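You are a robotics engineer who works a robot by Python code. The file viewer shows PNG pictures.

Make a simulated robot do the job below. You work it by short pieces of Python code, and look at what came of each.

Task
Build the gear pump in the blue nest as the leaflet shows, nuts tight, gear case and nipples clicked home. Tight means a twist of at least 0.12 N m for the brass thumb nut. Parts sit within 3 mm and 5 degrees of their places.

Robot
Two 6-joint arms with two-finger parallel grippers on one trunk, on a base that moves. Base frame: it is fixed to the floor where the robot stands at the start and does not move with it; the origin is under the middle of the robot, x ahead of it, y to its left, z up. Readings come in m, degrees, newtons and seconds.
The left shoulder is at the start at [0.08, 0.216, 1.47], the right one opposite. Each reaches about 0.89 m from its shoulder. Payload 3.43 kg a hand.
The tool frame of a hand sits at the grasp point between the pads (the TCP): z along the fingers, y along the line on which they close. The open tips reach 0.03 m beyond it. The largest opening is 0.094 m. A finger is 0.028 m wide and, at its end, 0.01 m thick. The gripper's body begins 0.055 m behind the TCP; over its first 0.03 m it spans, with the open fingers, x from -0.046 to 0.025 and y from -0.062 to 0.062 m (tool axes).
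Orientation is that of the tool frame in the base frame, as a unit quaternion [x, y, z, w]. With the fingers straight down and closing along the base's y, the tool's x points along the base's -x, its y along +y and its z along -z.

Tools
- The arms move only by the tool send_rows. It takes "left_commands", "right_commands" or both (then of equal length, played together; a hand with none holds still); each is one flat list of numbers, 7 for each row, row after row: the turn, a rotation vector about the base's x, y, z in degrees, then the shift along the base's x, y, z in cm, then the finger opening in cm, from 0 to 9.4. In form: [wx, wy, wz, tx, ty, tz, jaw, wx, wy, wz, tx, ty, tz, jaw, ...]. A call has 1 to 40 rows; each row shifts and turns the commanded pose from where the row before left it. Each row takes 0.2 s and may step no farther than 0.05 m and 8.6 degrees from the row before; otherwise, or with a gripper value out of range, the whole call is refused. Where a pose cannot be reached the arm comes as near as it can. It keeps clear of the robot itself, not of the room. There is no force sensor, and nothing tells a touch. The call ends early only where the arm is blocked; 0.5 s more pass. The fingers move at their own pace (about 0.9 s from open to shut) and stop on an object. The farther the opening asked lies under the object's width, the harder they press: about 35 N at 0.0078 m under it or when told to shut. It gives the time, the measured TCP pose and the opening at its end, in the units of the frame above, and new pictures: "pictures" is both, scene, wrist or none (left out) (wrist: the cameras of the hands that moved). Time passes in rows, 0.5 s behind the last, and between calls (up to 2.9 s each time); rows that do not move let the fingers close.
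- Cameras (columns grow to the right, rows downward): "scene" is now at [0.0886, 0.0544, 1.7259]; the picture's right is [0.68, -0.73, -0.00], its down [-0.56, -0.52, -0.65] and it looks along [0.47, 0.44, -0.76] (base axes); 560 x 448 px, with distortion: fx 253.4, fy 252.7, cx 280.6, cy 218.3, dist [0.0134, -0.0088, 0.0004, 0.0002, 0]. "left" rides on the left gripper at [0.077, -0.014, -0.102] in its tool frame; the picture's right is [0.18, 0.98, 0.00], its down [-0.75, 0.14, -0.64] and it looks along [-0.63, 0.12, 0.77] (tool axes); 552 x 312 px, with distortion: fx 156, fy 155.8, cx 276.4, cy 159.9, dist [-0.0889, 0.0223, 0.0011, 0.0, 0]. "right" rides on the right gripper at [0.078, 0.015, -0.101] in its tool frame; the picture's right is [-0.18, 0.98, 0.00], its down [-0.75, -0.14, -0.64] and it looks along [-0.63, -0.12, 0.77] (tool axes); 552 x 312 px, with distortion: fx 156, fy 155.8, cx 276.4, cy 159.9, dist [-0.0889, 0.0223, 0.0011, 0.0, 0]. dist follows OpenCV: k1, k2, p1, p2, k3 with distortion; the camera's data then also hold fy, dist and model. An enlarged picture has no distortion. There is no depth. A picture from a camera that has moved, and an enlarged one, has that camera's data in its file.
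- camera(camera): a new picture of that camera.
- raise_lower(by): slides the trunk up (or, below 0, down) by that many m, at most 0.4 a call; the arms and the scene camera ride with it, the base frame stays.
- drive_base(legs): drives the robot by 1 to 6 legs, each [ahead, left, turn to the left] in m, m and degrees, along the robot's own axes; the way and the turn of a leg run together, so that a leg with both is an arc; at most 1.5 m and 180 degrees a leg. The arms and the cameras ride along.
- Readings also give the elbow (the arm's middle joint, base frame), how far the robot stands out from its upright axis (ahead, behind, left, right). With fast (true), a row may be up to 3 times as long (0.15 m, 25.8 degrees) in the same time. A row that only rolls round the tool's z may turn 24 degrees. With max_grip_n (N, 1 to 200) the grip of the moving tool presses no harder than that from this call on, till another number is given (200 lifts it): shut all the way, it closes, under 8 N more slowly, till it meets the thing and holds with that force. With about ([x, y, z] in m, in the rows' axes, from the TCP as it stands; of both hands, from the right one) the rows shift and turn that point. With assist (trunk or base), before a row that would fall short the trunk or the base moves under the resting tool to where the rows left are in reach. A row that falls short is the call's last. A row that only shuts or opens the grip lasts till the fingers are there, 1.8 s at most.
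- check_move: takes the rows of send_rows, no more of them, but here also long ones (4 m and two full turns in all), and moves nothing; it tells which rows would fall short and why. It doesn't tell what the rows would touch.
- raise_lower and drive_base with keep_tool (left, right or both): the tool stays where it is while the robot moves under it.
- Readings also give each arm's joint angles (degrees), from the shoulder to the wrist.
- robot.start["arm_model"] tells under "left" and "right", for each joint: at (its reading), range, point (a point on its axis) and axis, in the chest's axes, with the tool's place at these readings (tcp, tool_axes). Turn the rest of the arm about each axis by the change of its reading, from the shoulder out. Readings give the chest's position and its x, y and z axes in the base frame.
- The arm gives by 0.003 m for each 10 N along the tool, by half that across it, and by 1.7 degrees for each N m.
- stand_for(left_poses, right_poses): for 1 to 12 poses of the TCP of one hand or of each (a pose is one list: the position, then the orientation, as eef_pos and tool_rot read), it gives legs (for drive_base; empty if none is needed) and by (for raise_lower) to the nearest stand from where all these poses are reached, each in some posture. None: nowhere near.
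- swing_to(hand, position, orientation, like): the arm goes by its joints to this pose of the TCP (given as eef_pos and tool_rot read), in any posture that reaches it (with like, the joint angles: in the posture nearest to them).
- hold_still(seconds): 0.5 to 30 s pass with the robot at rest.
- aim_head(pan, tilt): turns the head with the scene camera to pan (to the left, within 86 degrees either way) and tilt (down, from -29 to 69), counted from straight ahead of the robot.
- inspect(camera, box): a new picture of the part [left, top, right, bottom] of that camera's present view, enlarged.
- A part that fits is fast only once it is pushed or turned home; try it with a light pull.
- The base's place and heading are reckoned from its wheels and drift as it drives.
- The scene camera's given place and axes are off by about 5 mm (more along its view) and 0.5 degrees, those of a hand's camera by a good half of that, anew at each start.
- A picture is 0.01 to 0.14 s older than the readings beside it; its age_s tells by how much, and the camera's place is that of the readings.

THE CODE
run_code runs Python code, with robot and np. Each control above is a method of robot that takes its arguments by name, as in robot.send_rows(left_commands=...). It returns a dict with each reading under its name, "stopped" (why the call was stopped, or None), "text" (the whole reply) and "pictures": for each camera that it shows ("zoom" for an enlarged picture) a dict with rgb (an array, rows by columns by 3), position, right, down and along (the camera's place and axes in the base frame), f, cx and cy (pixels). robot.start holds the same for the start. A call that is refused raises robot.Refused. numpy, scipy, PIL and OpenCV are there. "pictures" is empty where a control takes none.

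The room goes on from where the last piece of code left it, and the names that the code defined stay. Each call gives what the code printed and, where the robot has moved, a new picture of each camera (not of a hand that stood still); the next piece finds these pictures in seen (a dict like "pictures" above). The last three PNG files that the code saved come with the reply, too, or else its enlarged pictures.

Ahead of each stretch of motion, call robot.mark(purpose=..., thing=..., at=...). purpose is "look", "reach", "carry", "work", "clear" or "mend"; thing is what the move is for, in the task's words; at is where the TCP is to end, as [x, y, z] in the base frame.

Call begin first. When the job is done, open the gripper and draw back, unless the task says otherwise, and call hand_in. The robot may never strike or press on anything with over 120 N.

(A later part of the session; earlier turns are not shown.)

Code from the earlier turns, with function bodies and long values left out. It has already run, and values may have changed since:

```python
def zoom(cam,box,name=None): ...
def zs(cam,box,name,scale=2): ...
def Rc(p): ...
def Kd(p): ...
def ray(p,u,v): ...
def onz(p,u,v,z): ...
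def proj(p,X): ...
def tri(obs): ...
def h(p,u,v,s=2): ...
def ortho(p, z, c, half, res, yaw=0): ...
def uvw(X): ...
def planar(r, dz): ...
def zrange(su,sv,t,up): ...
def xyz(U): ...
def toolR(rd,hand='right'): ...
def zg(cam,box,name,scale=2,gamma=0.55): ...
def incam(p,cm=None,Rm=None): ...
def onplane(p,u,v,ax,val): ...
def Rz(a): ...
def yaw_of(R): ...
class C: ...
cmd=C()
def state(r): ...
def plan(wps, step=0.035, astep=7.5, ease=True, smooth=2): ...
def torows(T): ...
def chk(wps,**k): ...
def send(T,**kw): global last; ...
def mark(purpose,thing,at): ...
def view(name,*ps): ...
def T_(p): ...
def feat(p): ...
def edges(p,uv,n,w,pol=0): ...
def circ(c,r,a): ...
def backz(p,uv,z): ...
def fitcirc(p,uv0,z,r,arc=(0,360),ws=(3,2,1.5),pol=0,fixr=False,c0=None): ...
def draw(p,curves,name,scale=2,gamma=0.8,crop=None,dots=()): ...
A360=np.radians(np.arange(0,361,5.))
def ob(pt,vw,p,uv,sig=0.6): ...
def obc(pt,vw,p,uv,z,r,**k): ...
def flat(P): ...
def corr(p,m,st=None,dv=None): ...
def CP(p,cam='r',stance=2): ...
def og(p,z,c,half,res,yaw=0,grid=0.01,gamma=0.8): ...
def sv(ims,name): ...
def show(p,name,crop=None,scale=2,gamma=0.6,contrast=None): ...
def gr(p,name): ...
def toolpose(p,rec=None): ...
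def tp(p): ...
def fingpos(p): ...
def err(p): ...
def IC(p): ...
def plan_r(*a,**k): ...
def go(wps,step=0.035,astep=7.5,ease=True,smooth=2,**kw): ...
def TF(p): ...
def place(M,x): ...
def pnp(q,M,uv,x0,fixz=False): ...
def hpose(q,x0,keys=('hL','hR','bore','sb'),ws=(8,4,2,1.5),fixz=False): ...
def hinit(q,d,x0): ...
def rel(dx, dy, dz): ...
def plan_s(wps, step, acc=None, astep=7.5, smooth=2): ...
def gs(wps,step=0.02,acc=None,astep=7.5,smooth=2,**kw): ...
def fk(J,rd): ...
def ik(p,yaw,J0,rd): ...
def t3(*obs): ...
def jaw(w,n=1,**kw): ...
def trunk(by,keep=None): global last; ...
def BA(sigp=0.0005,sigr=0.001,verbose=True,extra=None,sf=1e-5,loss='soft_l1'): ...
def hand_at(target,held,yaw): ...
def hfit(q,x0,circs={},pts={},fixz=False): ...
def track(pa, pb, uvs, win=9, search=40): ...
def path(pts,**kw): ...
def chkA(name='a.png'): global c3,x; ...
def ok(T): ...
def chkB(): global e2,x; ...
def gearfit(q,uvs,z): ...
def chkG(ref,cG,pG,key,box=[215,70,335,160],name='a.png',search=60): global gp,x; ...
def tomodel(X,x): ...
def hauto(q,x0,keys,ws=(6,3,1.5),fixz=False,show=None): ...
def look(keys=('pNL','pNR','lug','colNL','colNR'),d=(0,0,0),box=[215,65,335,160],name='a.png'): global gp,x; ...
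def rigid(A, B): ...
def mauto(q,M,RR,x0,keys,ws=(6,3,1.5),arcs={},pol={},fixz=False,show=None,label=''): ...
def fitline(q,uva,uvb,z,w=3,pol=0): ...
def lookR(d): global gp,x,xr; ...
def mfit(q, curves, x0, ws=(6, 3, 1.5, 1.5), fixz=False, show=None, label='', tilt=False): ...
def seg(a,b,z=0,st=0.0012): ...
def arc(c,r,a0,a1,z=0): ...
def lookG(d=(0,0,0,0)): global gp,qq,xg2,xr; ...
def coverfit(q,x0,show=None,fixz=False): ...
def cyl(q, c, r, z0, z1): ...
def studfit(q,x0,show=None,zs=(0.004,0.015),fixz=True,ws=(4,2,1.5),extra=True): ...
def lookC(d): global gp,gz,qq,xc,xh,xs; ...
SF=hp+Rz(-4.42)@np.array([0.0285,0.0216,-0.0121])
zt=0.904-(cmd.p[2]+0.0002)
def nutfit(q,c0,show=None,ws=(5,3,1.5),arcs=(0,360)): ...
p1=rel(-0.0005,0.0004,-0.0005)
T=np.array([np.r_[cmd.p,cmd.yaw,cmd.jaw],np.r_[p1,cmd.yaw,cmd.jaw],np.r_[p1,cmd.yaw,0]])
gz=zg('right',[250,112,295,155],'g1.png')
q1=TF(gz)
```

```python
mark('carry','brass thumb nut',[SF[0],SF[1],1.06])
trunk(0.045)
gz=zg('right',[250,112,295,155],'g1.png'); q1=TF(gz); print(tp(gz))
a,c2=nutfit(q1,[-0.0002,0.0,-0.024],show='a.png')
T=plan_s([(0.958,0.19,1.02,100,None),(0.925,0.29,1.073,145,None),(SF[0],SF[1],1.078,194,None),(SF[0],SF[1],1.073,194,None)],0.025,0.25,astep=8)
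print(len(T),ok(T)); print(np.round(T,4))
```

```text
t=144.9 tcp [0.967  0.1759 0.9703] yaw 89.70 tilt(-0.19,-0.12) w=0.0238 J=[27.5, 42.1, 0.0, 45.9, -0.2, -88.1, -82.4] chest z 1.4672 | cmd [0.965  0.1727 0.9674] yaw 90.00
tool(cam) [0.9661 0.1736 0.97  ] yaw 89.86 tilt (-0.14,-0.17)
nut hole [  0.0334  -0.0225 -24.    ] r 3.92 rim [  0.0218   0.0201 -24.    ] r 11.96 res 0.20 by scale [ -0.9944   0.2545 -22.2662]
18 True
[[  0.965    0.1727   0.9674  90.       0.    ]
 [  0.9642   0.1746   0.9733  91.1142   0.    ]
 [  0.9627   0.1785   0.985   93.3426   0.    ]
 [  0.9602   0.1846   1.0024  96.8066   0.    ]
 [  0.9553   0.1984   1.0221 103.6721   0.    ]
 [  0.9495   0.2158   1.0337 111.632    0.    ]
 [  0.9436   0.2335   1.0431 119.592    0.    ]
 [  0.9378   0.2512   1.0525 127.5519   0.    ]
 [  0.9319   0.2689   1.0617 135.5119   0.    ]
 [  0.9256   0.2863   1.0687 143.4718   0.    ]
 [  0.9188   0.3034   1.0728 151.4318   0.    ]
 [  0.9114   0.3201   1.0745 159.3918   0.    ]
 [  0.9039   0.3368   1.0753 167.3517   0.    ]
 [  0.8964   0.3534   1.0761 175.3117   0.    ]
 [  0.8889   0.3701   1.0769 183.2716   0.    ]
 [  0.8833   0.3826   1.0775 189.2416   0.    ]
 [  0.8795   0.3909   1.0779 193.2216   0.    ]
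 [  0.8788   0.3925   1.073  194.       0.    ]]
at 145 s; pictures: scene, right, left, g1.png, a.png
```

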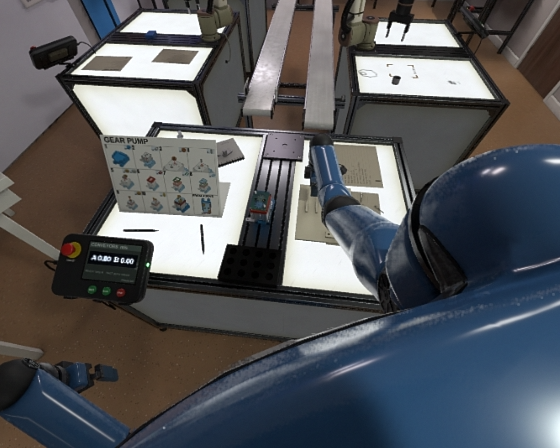

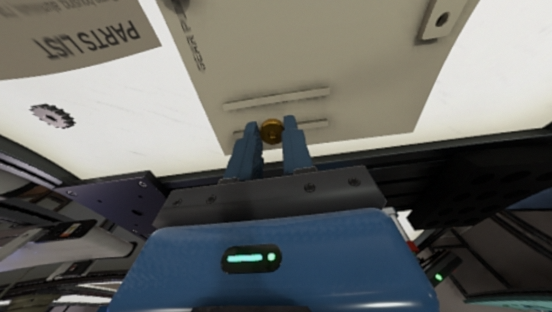

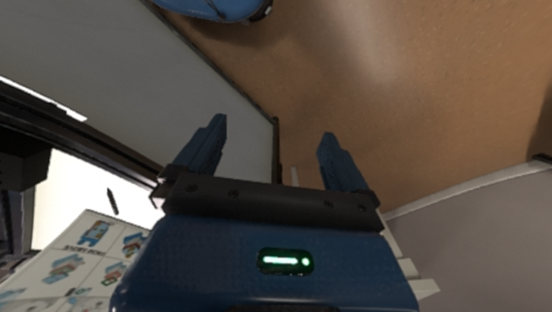

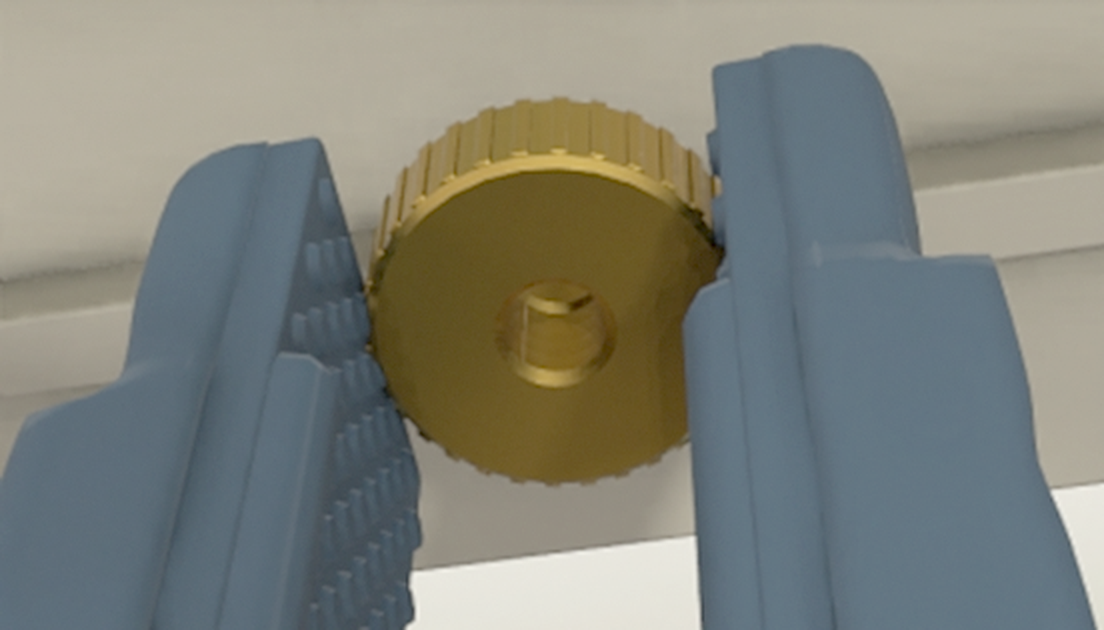

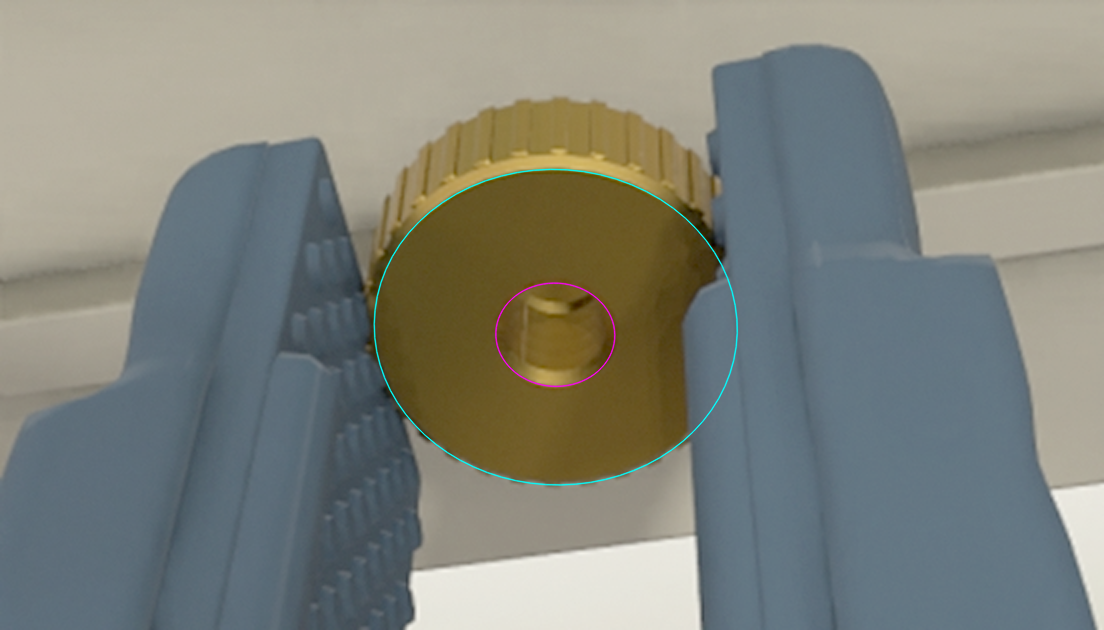

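```python
send(T)
gp=zg('right',[215,70,335,180],'g0.png'); qq=TF(gp); print(tp(gp))
sz=zg('scene',[246,180,286,220],'s.png',gamma=0.6)
```

```text
t=148.6 tcp [0.8807 0.3958 1.0759] yaw -166.27 tilt(0.02,0.23) w=0.0238 J=[4.2, 40.5, 0.0, 67.8, 0.1, -108.3, -162.9] chest z 1.4689 | cmd [0.8788 0.3925 1.073 ] yaw 194.00
tool(cam) [0.8817 0.3927 1.0751] yaw -166.17 tilt (-0.02,0.05)
at 149 s; pictures: scene, right, g0.png, s.png
```

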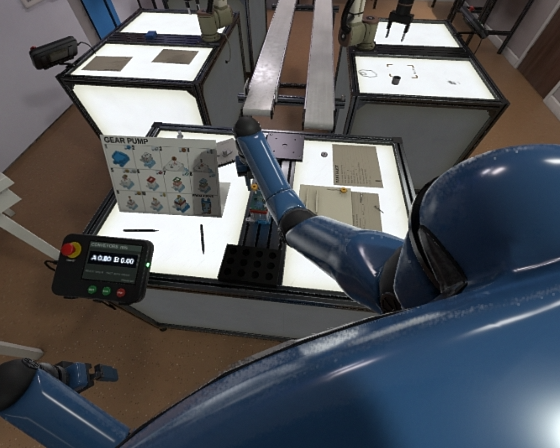

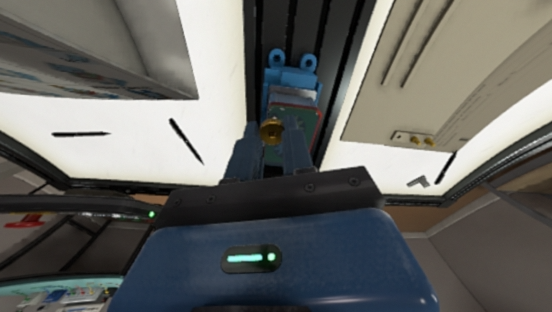

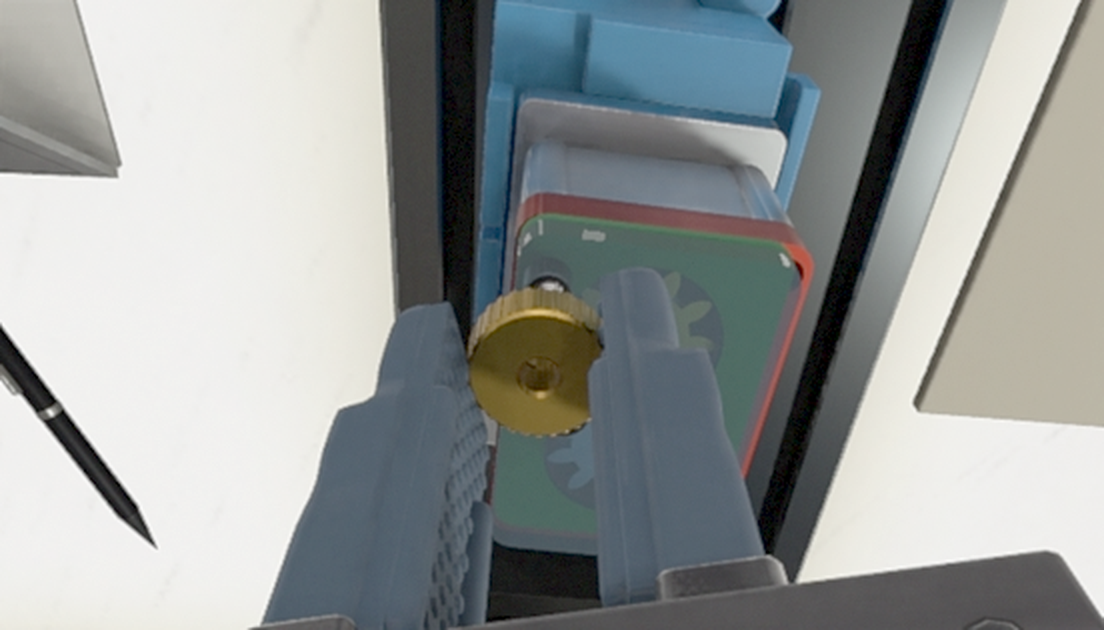

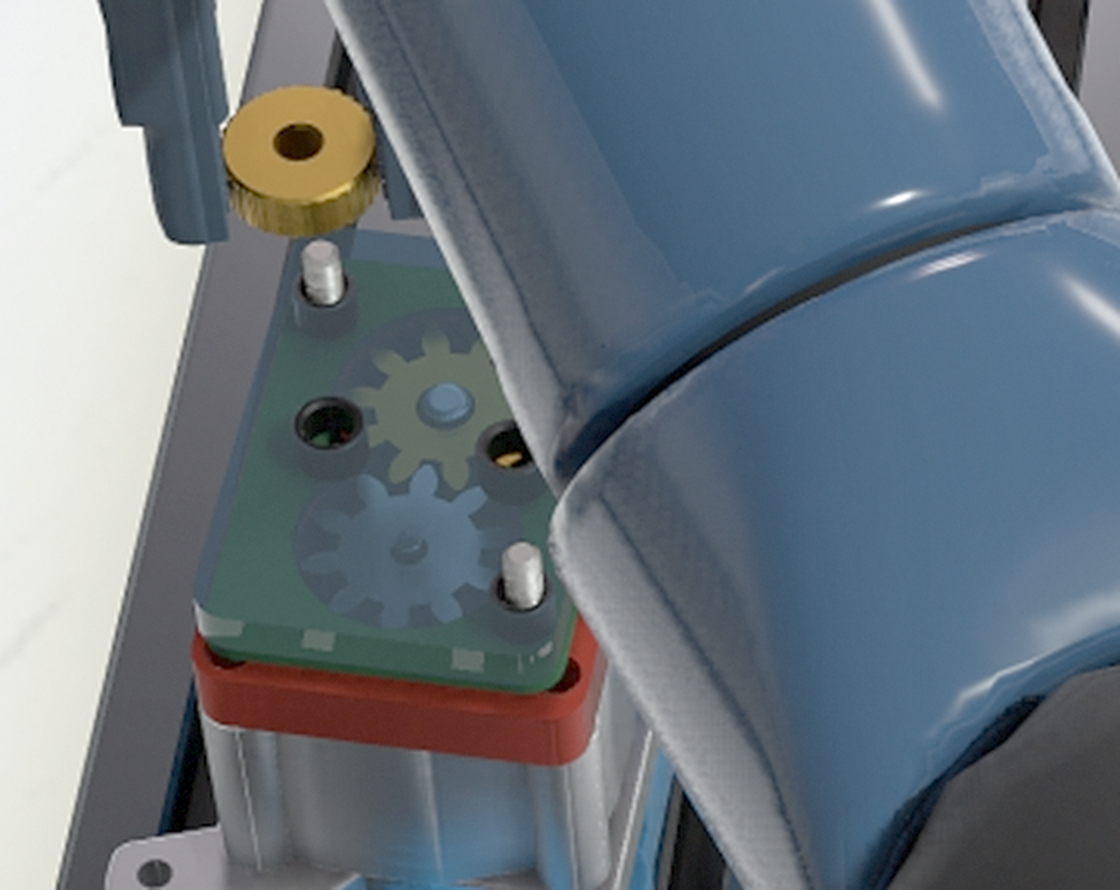

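```python
def two_view(show=True,zrel=None,stud=None,uvs=None):
    pass
s2=zg('scene',[250,182,266,198],'s.png',gamma=0.6); qs=CP(s2,'s')
gz=zg('right',[258,108,290,140],'g1.png'); q1=TF(gz)
print(qs['position'],qs['f'],s2['rgb'].shape)
```

```text
[0.288  0.2496 1.7208] 3850.79982887061 (445, 560, 3)
at 149 s; pictures: s.png, g1.png
```

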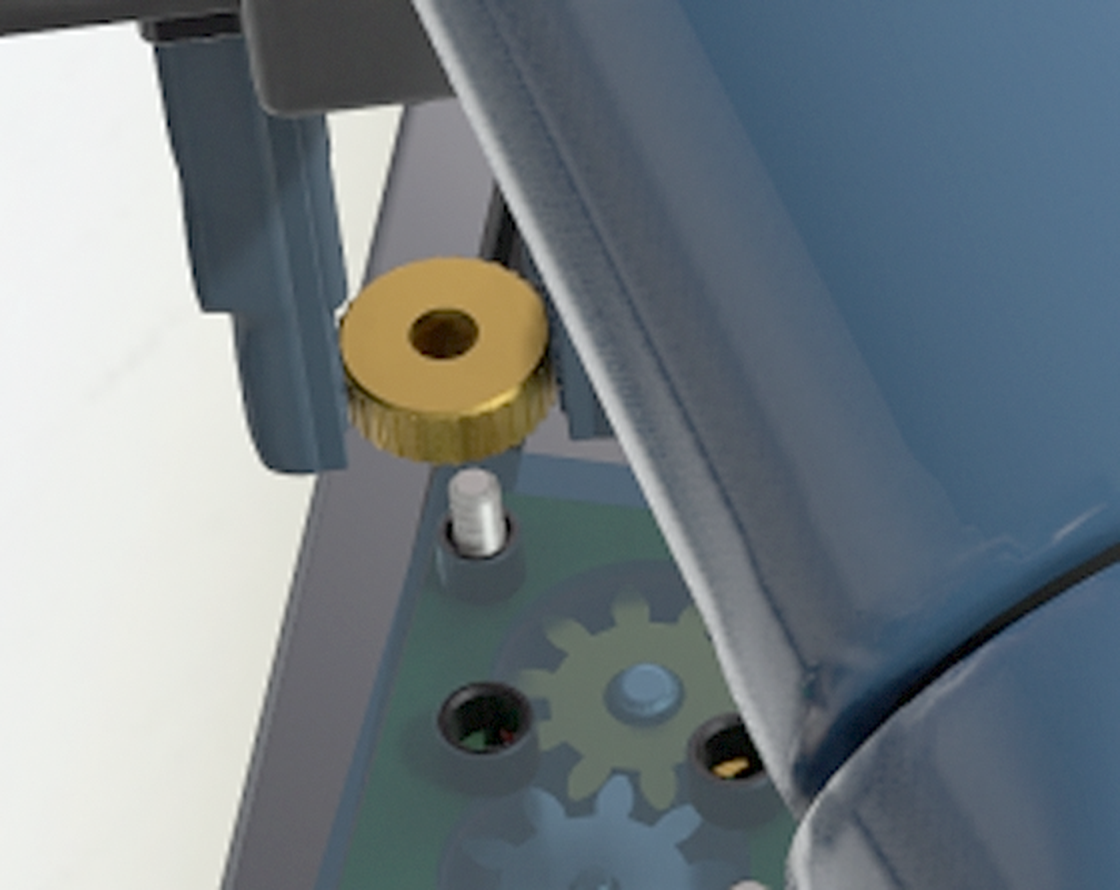

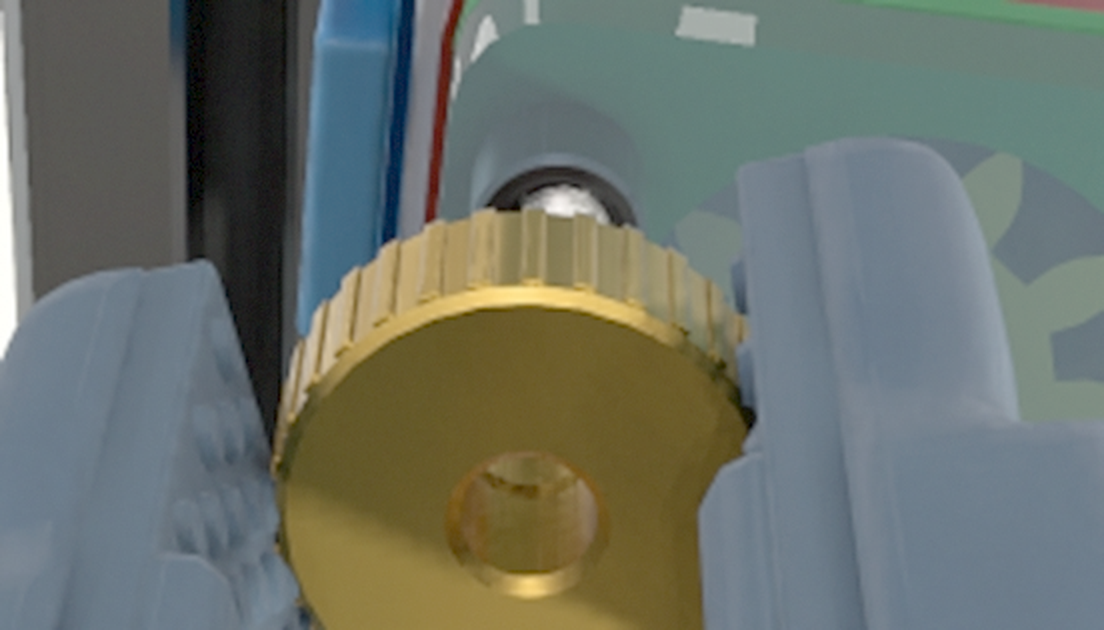

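```python
ZS=1.0276
fs=fitcirc(qs,(473,483),ZS,0.002,ws=(2,1.5),fixr=True); print('stud top',fs['c'],fs['res'])
fr=fitcirc(qs,(479,535),1.018,0.004,ws=(2,1.5),fixr=True,arc=(100,280),pol=1); print('ring',fr['c'])
for zn in(1.050,1.051,1.052):
    fn=fitcirc(qs,(443,334),zn,0.004,ws=(2,1.5),pol=1); print('zn',zn,fn['c'],fn['r'],'stud-nut table',(fs['c']-fn['c'])*1000,'hand',Rz(-193.8)@(fs['c']-fn['c'])*1000)
for zr in(-0.056,-0.057,-0.058):
    c0=onz(*h(q1,562,243),zr)
    f=fitcirc(q1,None,zr,0.0048,c0=c0,ws=(3,2,1.5),fixr=True,arc=(110,225),pol=1); print(zr,f['c']*1000,f['res'])
a,c2=nutfit(TF(zoom('right',[250,112,295,155])),[0,0.0,-0.024])
draw(q1,[circ(f['c'],0.0048,A360)],'a.png')
```

```text
stud top [0.8794 0.3934 1.0276] 0.13580858179286576
ring [0.8791 0.3932 1.018 ]
zn 1.05 [0.8824 0.3951 1.05  ] 0.003952211015868177 stud-nut table [ -2.9728  -1.7062 -22.4   ] hand [  3.2939   0.9479 -22.4   ]
zn 1.051 [0.8815 0.3949 1.051 ] 0.003947191498919062 stud-nut table [ -2.0845  -1.4901 -23.4   ] hand [  2.3798   0.9498 -23.4   ]
zn 1.052 [0.8806 0.3946 1.052 ] 0.003942111449474359 stud-nut table [ -1.199  -1.273 -24.4  ] hand [  1.468    0.9502 -24.4   ]
-0.056 [  0.8434   1.1937 -56.    ] 0.04609216704476724
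-0.057 [  1.2834   1.0992 -57.    ] 0.03538064896440702
-0.058 [  1.7263   1.0063 -58.    ] 0.02312186858099062
nut hole [ -0.0143  -0.0841 -24.    ] r 3.97 rim [ -0.0052  -0.0394 -24.    ] r 11.95 res 0.21 by scale [ -0.9395   0.177  -22.4053]
at 149 s; pictures: a.png
```

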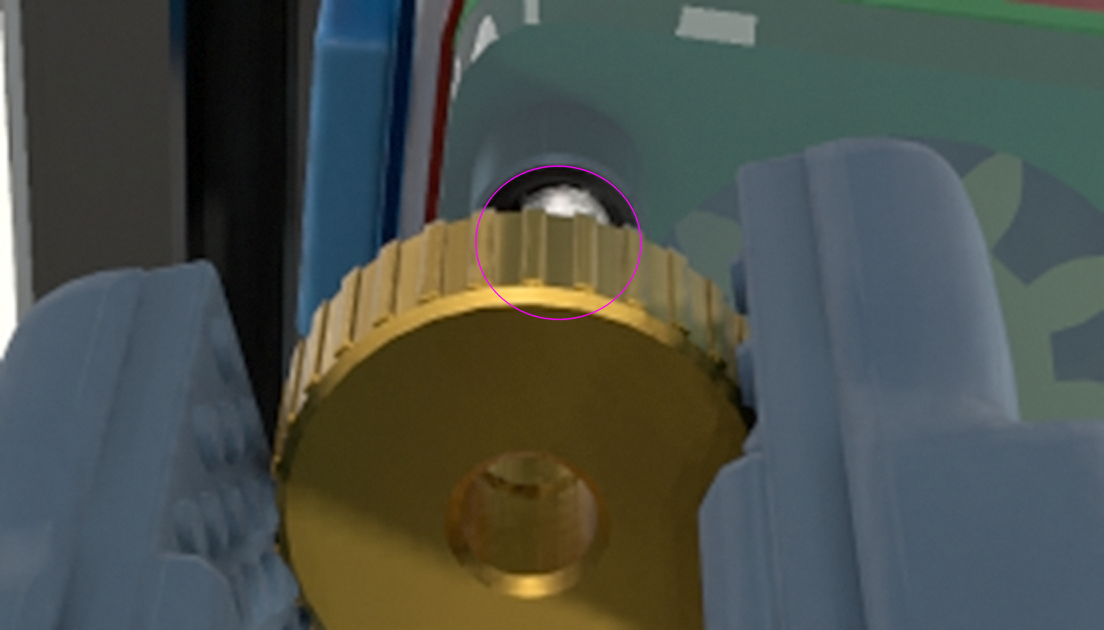

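```python
path([(0,0,-2.5),(0,0,-5),(0,0,-6.2)])
s2=zg('scene',[250,184,266,200],'s.png',gamma=0.6); qs=CP(s2,'s')
gz=zg('right',[245,95,305,155],'g1.png'); q1=TF(gz); print(tp(gz))
```

```text
t=149.4 tcp [0.8808 0.3961 1.0701] yaw -166.27 tilt(0.02,0.23) w=0.0238 J=[4.1, 40.3, 0.0, 67.1, 0.1, -107.3, -162.8] chest z 1.4689 | cmd [0.8788 0.3925 1.0668] yaw 194.00
tool(cam) [0.8808 0.3942 1.0705] yaw -166.24 tilt (-0.11,0.04)
at 149 s; pictures: scene, right, s.png, g1.png
```

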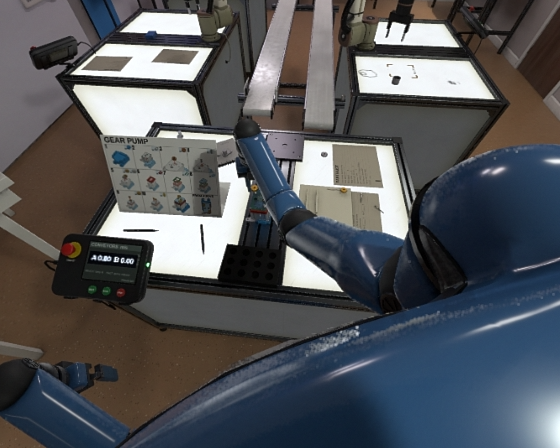

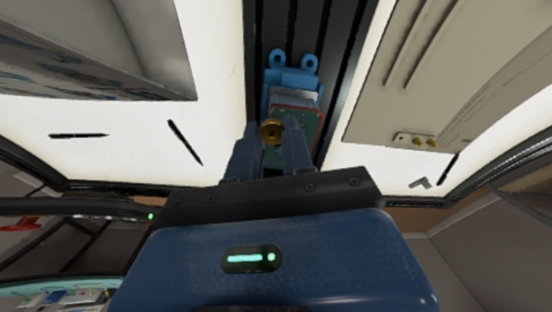

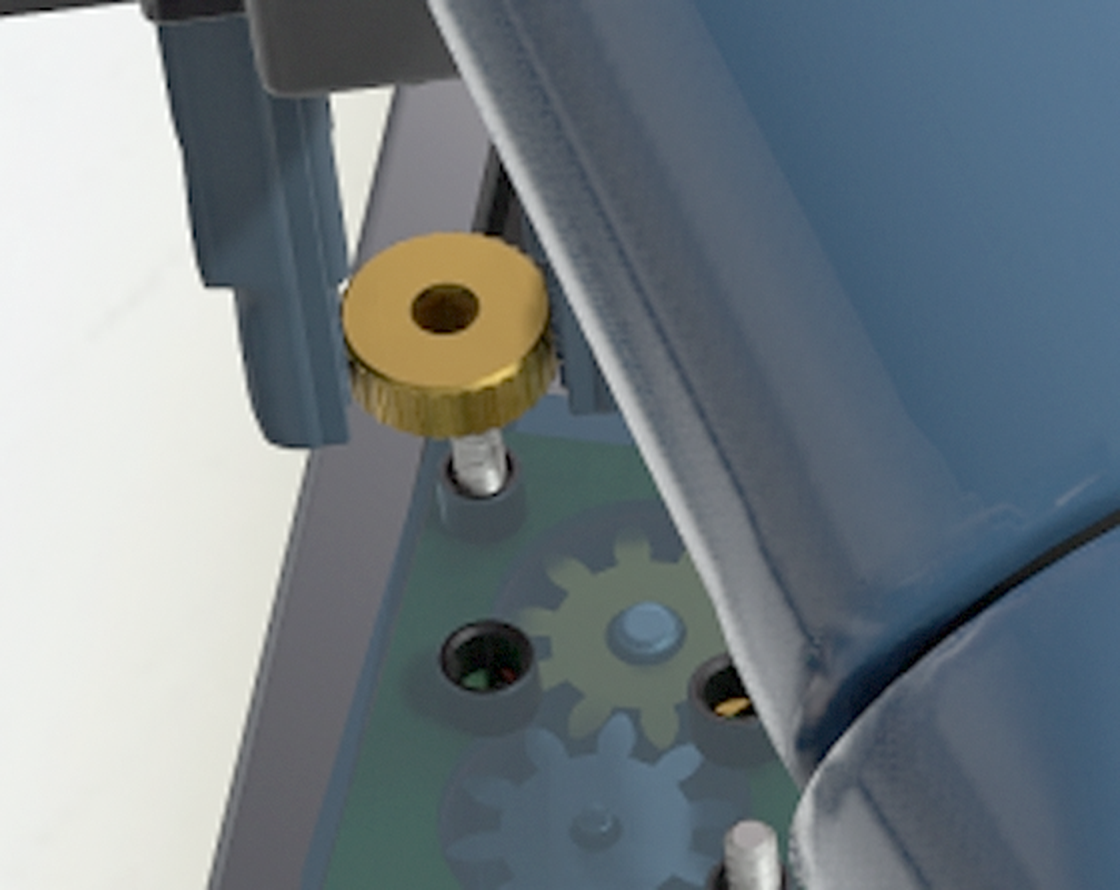

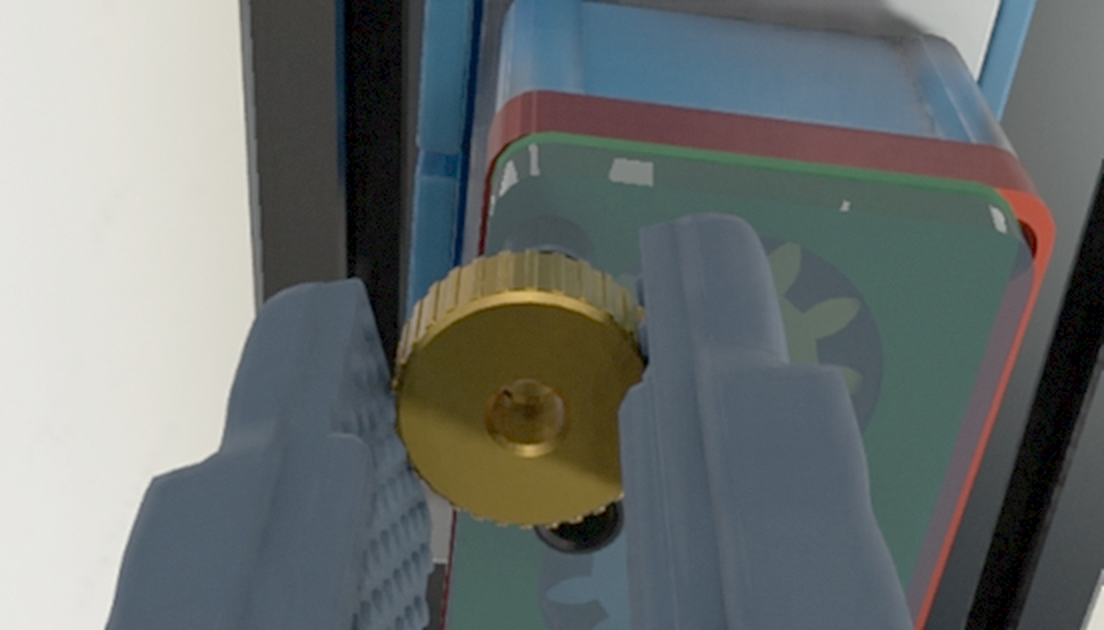

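```python
def solve2(qs,ring_uv_c,nut_guess,handfun,yaw,nut_h):
    pass
ringT=fitcirc(qs,None,1.018,0.004,c0=fr['c'],ws=(2,1.5),fixr=True,arc=(100,280),pol=1)['c']; print('ring',ringT)
portT=fitcirc(qs,(487,658),1.018,0.0056,ws=(2,1.5),pol=1); print('port',portT['c'],portT['r'],(portT['c']-ringT)*1000)
studT=ringT+(fs['c']-fr['c'])
for zn in(1.045,1.046,1.047):
    fn=fitcirc(qs,(445,308),zn,0.004,ws=(2,1.5),pol=1); print('D',(zn-ZS)*1000,fn['c'],'hand',Rz(-193.8)@(studT-fn['c'])*1000)
off=Rz(-4-193.8)@np.array([-0.028,-0.0069,0]); print(off)
for zr in(-0.051,-0.052,-0.053):
    c0=np.r_[0.0016,0.001,zr]+off
    f=fitcirc(q1,None,zr,0.0048,c0=c0,ws=(5,3,1.5),fixr=True,arc=(-70,60),pol=1); print('D',(-zr-0.024-0.0096)*1000,(f['c']-off)*1000,f['res'])
draw(q1,[circ(f['c'],0.0048,A360)],'a.png')
```

```text
ring [0.879  0.3932 1.018 ]
port [0.8513 0.3887 1.018 ] 0.005462137208998219 [-27.6557  -4.4804   0.    ]
D 17.39999999999986 [0.8811 0.3953 1.045 ] hand [  2.268    1.4859 -17.4   ]
D 18.39999999999997 [0.8802 0.3951 1.046 ] hand [  1.3633   1.4865 -18.4   ]
D 19.399999999999864 [0.8794 0.3949 1.047 ] hand [  0.4604   1.4869 -19.4   ]
[ 0.0288 -0.002   0.    ]
D 17.4 [  1.6661   1.1691 -51.    ] 0.3363695784732999
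D 18.4 [  2.3904   1.0526 -52.    ] 0.3123009579926212
D 19.400000000000002 [  2.6352   2.0459 -53.    ] 0.3238686156542964
at 149 s; pictures: a.png
```

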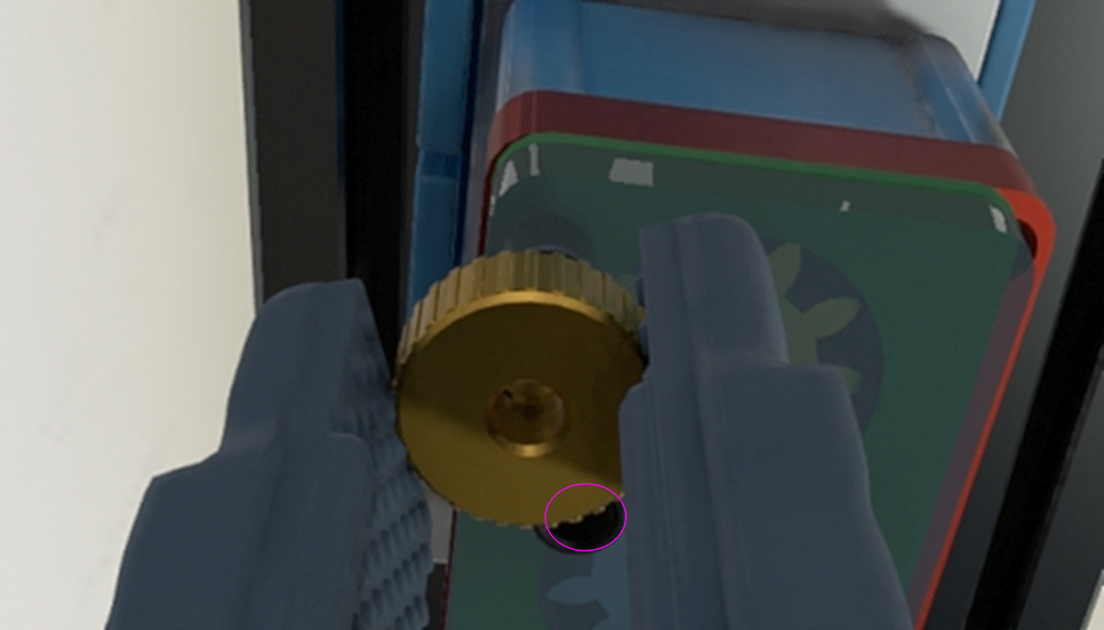

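```python
def nutlook(D0,xy0=(0,0),box=[250,184,266,200],yaw=None):
    global qs,q1,gz,s2,fn
    yaw=cmd.yaw if yaw is None else yaw
    s2=zg('scene',box,'s.png',gamma=0.6); qs=CP(s2,'s')
    gz=zg('right',[245,95,305,155],'g1.png'); q1=TF(gz); print(tp(gz))
    port=fitcirc(qs,None,1.018,0.0056,c0=portT['c'],ws=(3,2,1.5),pol=1)['c']; print('port moved',(port-portT['c'])*1000)
    sT=studT+port-portT['c']
    for D in(D0-1,D0,D0+1):
        zn=ZS+D/1000
        fn=fitcirc(qs,None,zn,0.004,c0=sT if D==D0-1 else fn['c'],ws=(7,3,1.5),pol=1); print('scene D',D,'hand',Rz(-yaw)@(sT-fn['c'])*1000,fn['res'])
path([(1.5,1.2,-0.8),(1.5,1.2,-2.2)])
nutlook(15.7)
off=Rz(-4-193.8)@np.array([-0.028,-0.0069,0])
for D in(14.7,15.7,16.7):
    zr=-0.024-0.0096-D/1000; c0=np.r_[0.0,0.0,zr]+off
    f=fitcirc(q1,None,zr,0.0056,c0=c0,ws=(5,3,1.5),fixr=True,arc=(-50,30),pol=1); print('D',D,(f['c']-off)*1000,f['res'])
draw(q1,[circ(f['c'],0.0056,A360)],'a.png',gamma=.5)
```

```text
t=150.0 tcp [0.8793 0.395  1.0677] yaw -166.27 tilt(0.02,0.23) w=0.0238 J=[4.1, 39.9, 0.0, 67.4, 0.1, -107.3, -162.8] chest z 1.4689 | cmd [0.8776 0.391  1.0646] yaw 194.00
tool(cam) [0.8799 0.3925 1.0696] yaw -166.20 tilt (-0.12,0.05)
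port moved [-0.0412  0.0729  0.    ]
scene D 14.7 hand [  1.5083   0.792  -14.7   ] 0.08726041629299372
scene D 15.7 hand [  0.6072   0.7966 -15.7   ] 0.08196485785333163
scene D 16.7 hand [ -0.2925   0.8006 -16.7   ] 0.0824130361009685
D 14.7 [ -1.3588   0.8923 -48.3   ] 0.04111080408800188
D 15.7 [ -0.6541   0.7536 -49.3   ] 0.04196201396898492
D 16.7 [  0.0551   0.621  -50.3   ] 0.05254735726153659
at 150 s; pictures: scene, s.png, g1.png, a.png
```

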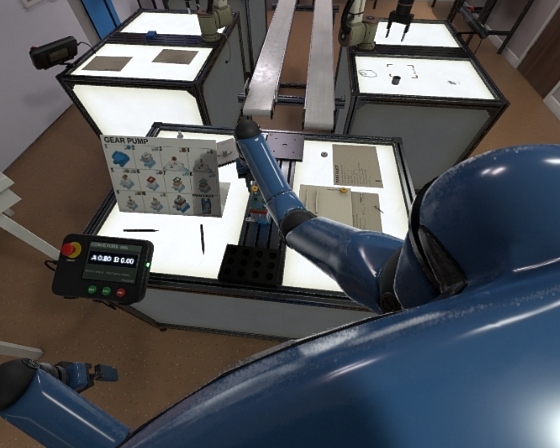

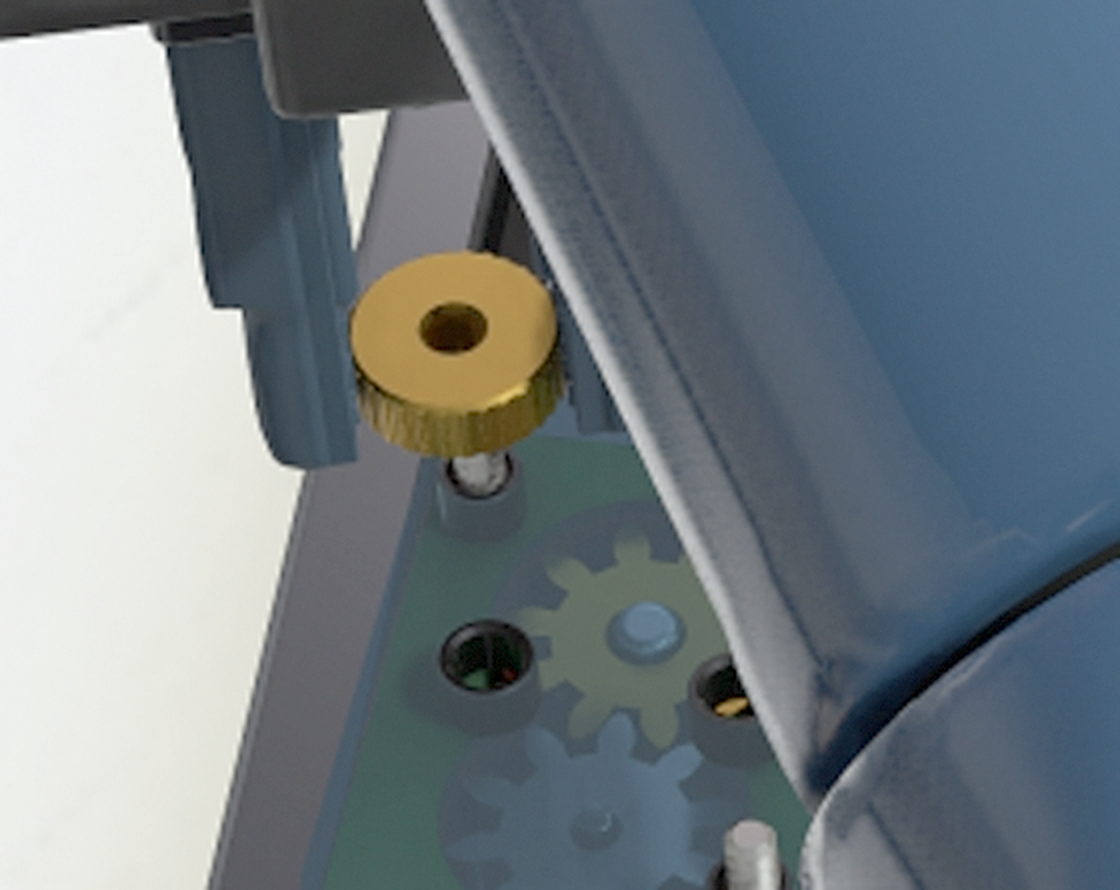

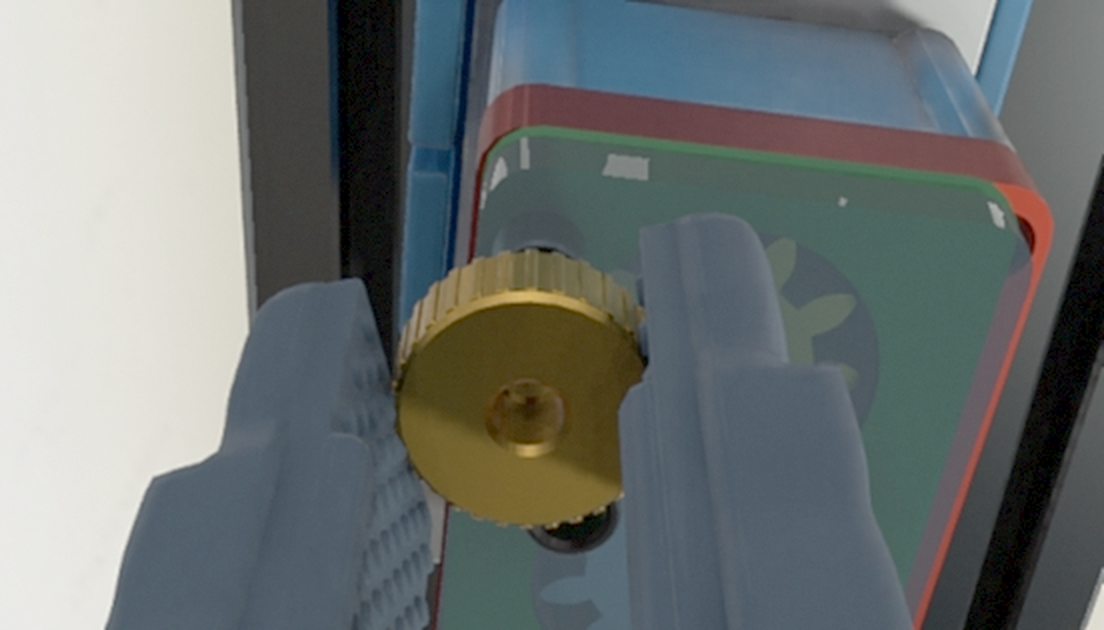

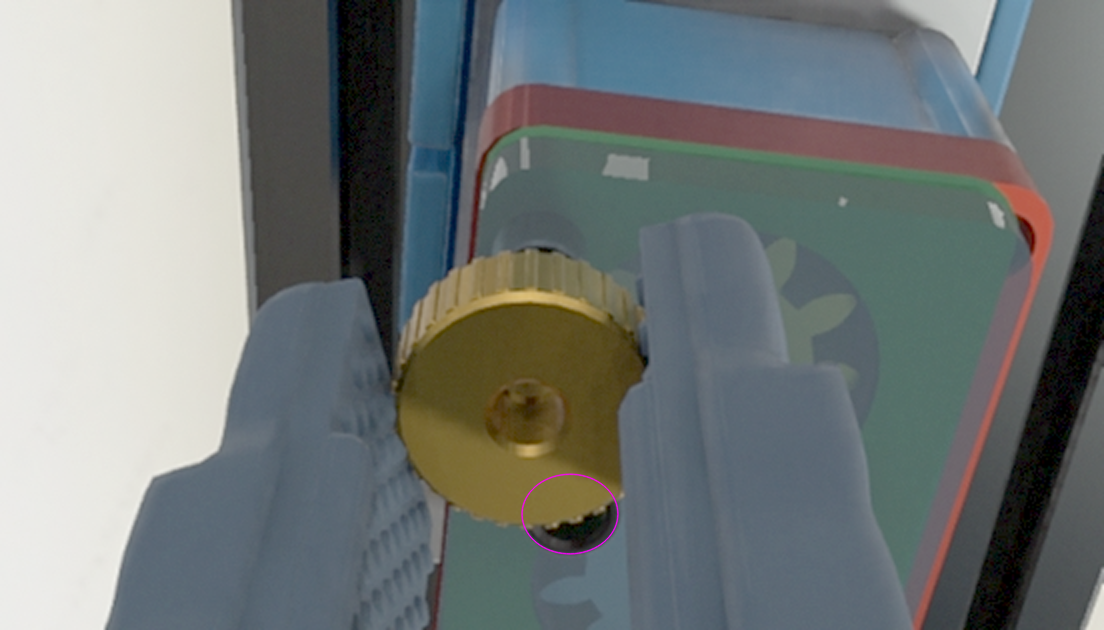

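```python
def portD(D0,r=0.0056,arc=(-50,30)):
    off=Rz(-4-cmd.yaw)@np.array([-0.028,-0.0069,0])
    for D in(D0-1,D0,D0+1):
        zr=-0.024-0.0096-D/1000; c0=np.r_[0.0,0.0,zr]+off
        f=fitcirc(q1,None,zr,r,c0=c0,ws=(5,3,1.5),fixr=True,arc=arc,pol=1); print('hand D',D,(f['c']-off)*1000,f['res'])
path([(0,0.6,-1),(0,0.6,-2.5),(0,0.6,-4.5),(0,0.6,-6.5)])
nutlook(10); portD(10)
a,c2=nutfit(q1,[0,0.0,-0.024])
```

```text
t=151.1 tcp [0.8798 0.3939 1.0621] yaw -166.27 tilt(0.02,0.23) w=0.0238 J=[4.3, 39.6, 0.0, 66.9, 0.1, -106.4, -163.0] chest z 1.4689 | cmd [0.8778 0.3904 1.0581] yaw 194.00
tool(cam) [0.8787 0.3923 1.0622] yaw -166.20 tilt (-0.10,0.07)
port moved [-0.0045  0.1334  0.    ]
scene D 9 hand [ 0.9303 -0.5681 -9.    ] 0.08702463319439138
scene D 10 hand [  0.0395  -0.5621 -10.    ] 0.07621168867657485
scene D 11 hand [ -0.8515  -0.5554 -11.    ] 0.0762950710837681
hand D 9 [ -0.9527  -0.4409 -42.6   ] 0.049401968326390155
hand D 10 [ -0.2131  -0.5898 -43.6   ] 0.05265821092058132
hand D 11 [  0.5243  -0.7418 -44.6   ] 0.05318110541074953
nut hole [ -0.1649  -0.0652 -24.    ] r 4.13 rim [  0.0085  -0.1224 -24.    ] r 11.95 res 0.24 by scale [ -0.929    0.0957 -22.4001]
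at 151 s; pictures: scene, right, s.png, g1.png
```

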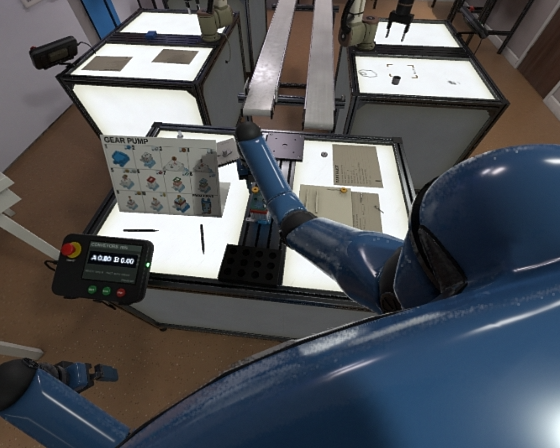

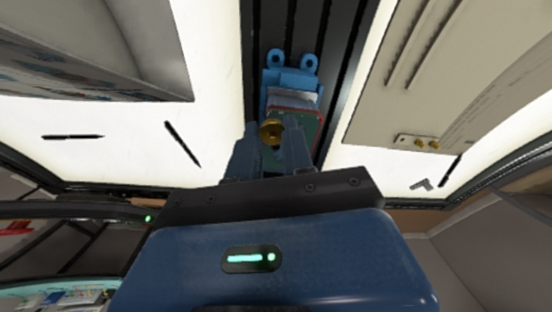

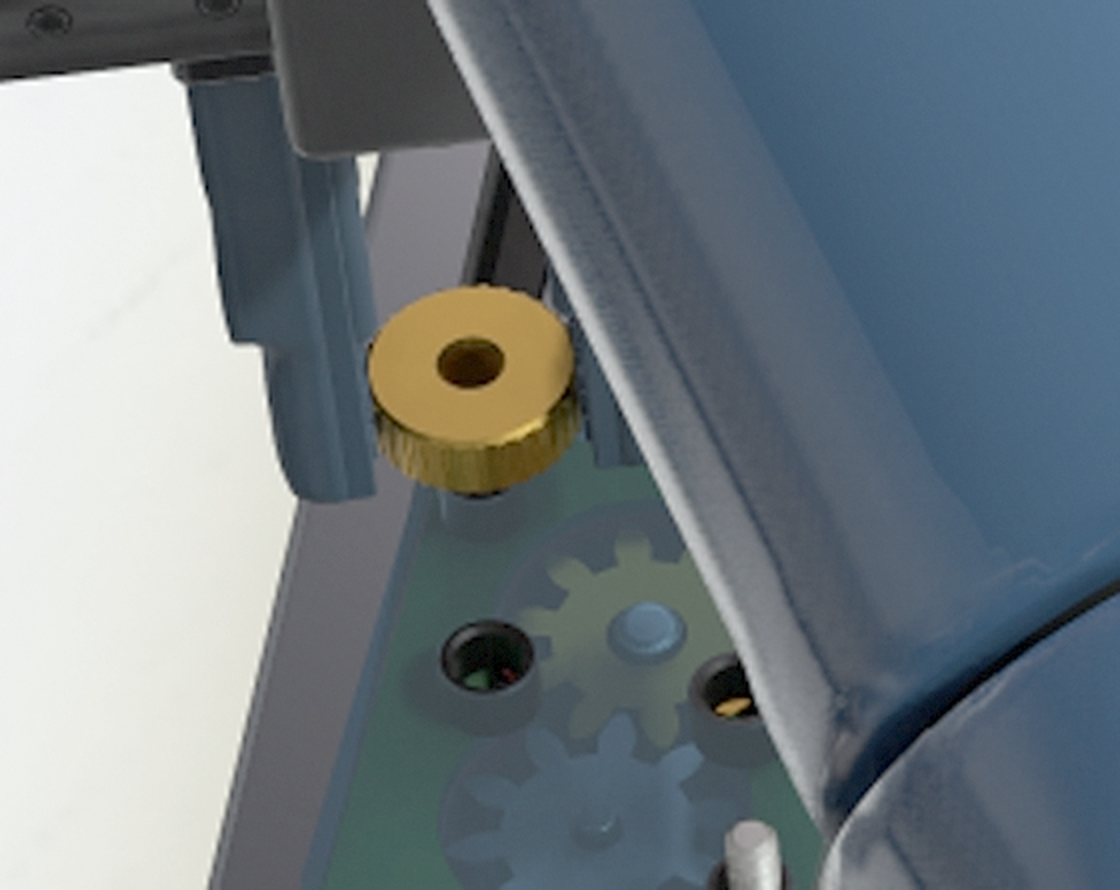

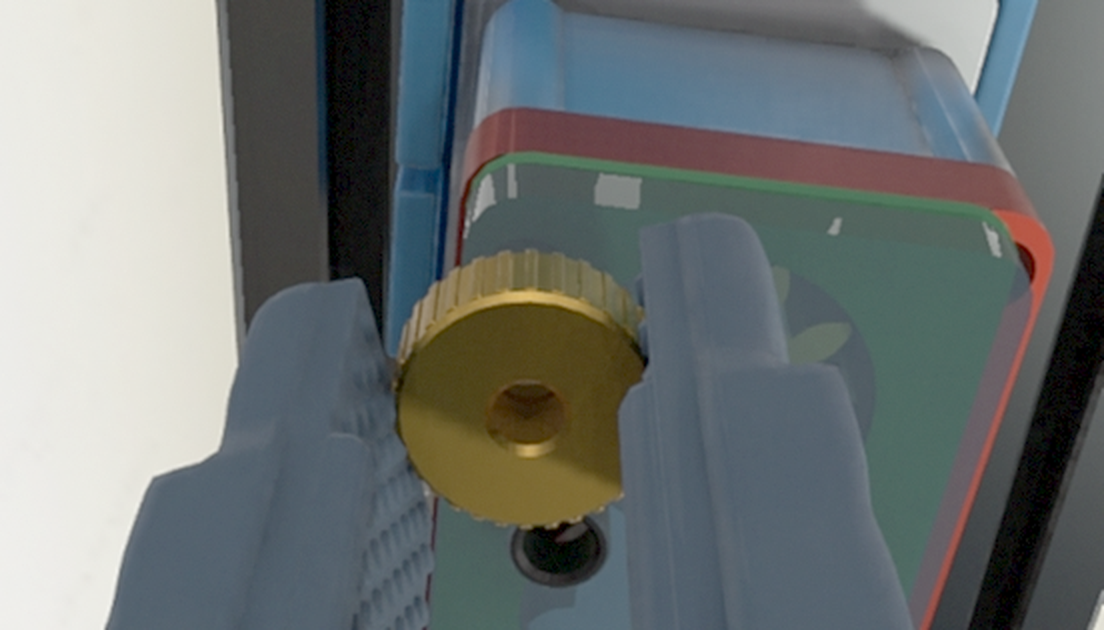

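```python
path([(0,-0.2,-1.2),(0,-0.2,-2.4)])
nutlook(8); portD(8,arc=(-90,90))
```

```text
t=151.5 tcp [0.8797 0.3939 1.0604] yaw -166.27 tilt(0.02,0.23) w=0.0238 J=[4.2, 39.5, 0.0, 66.7, 0.1, -106.2, -162.9] chest z 1.4689 | cmd [0.8777 0.3906 1.0557] yaw 194.00
tool(cam) [0.8808 0.3918 1.0599] yaw -166.23 tilt (0.01,0.04)
port moved [-0.3214 -0.1109  0.    ]
scene D 7 hand [ 1.6634 -0.2128 -7.    ] 0.06062446287269281
scene D 8 hand [ 0.7757 -0.2083 -8.    ] 0.05619361451617695
scene D 9 hand [-0.1149 -0.1991 -9.    ] 0.06034368990011238
hand D 7 [ -1.4375   0.0389 -40.6   ] 0.052914725315647795
hand D 8 [ -0.683   -0.0976 -41.6   ] 0.08816519300044712
hand D 9 [  0.0714  -0.2406 -42.6   ] 0.06248838612667944
at 152 s; pictures: scene, s.png, g1.png
```

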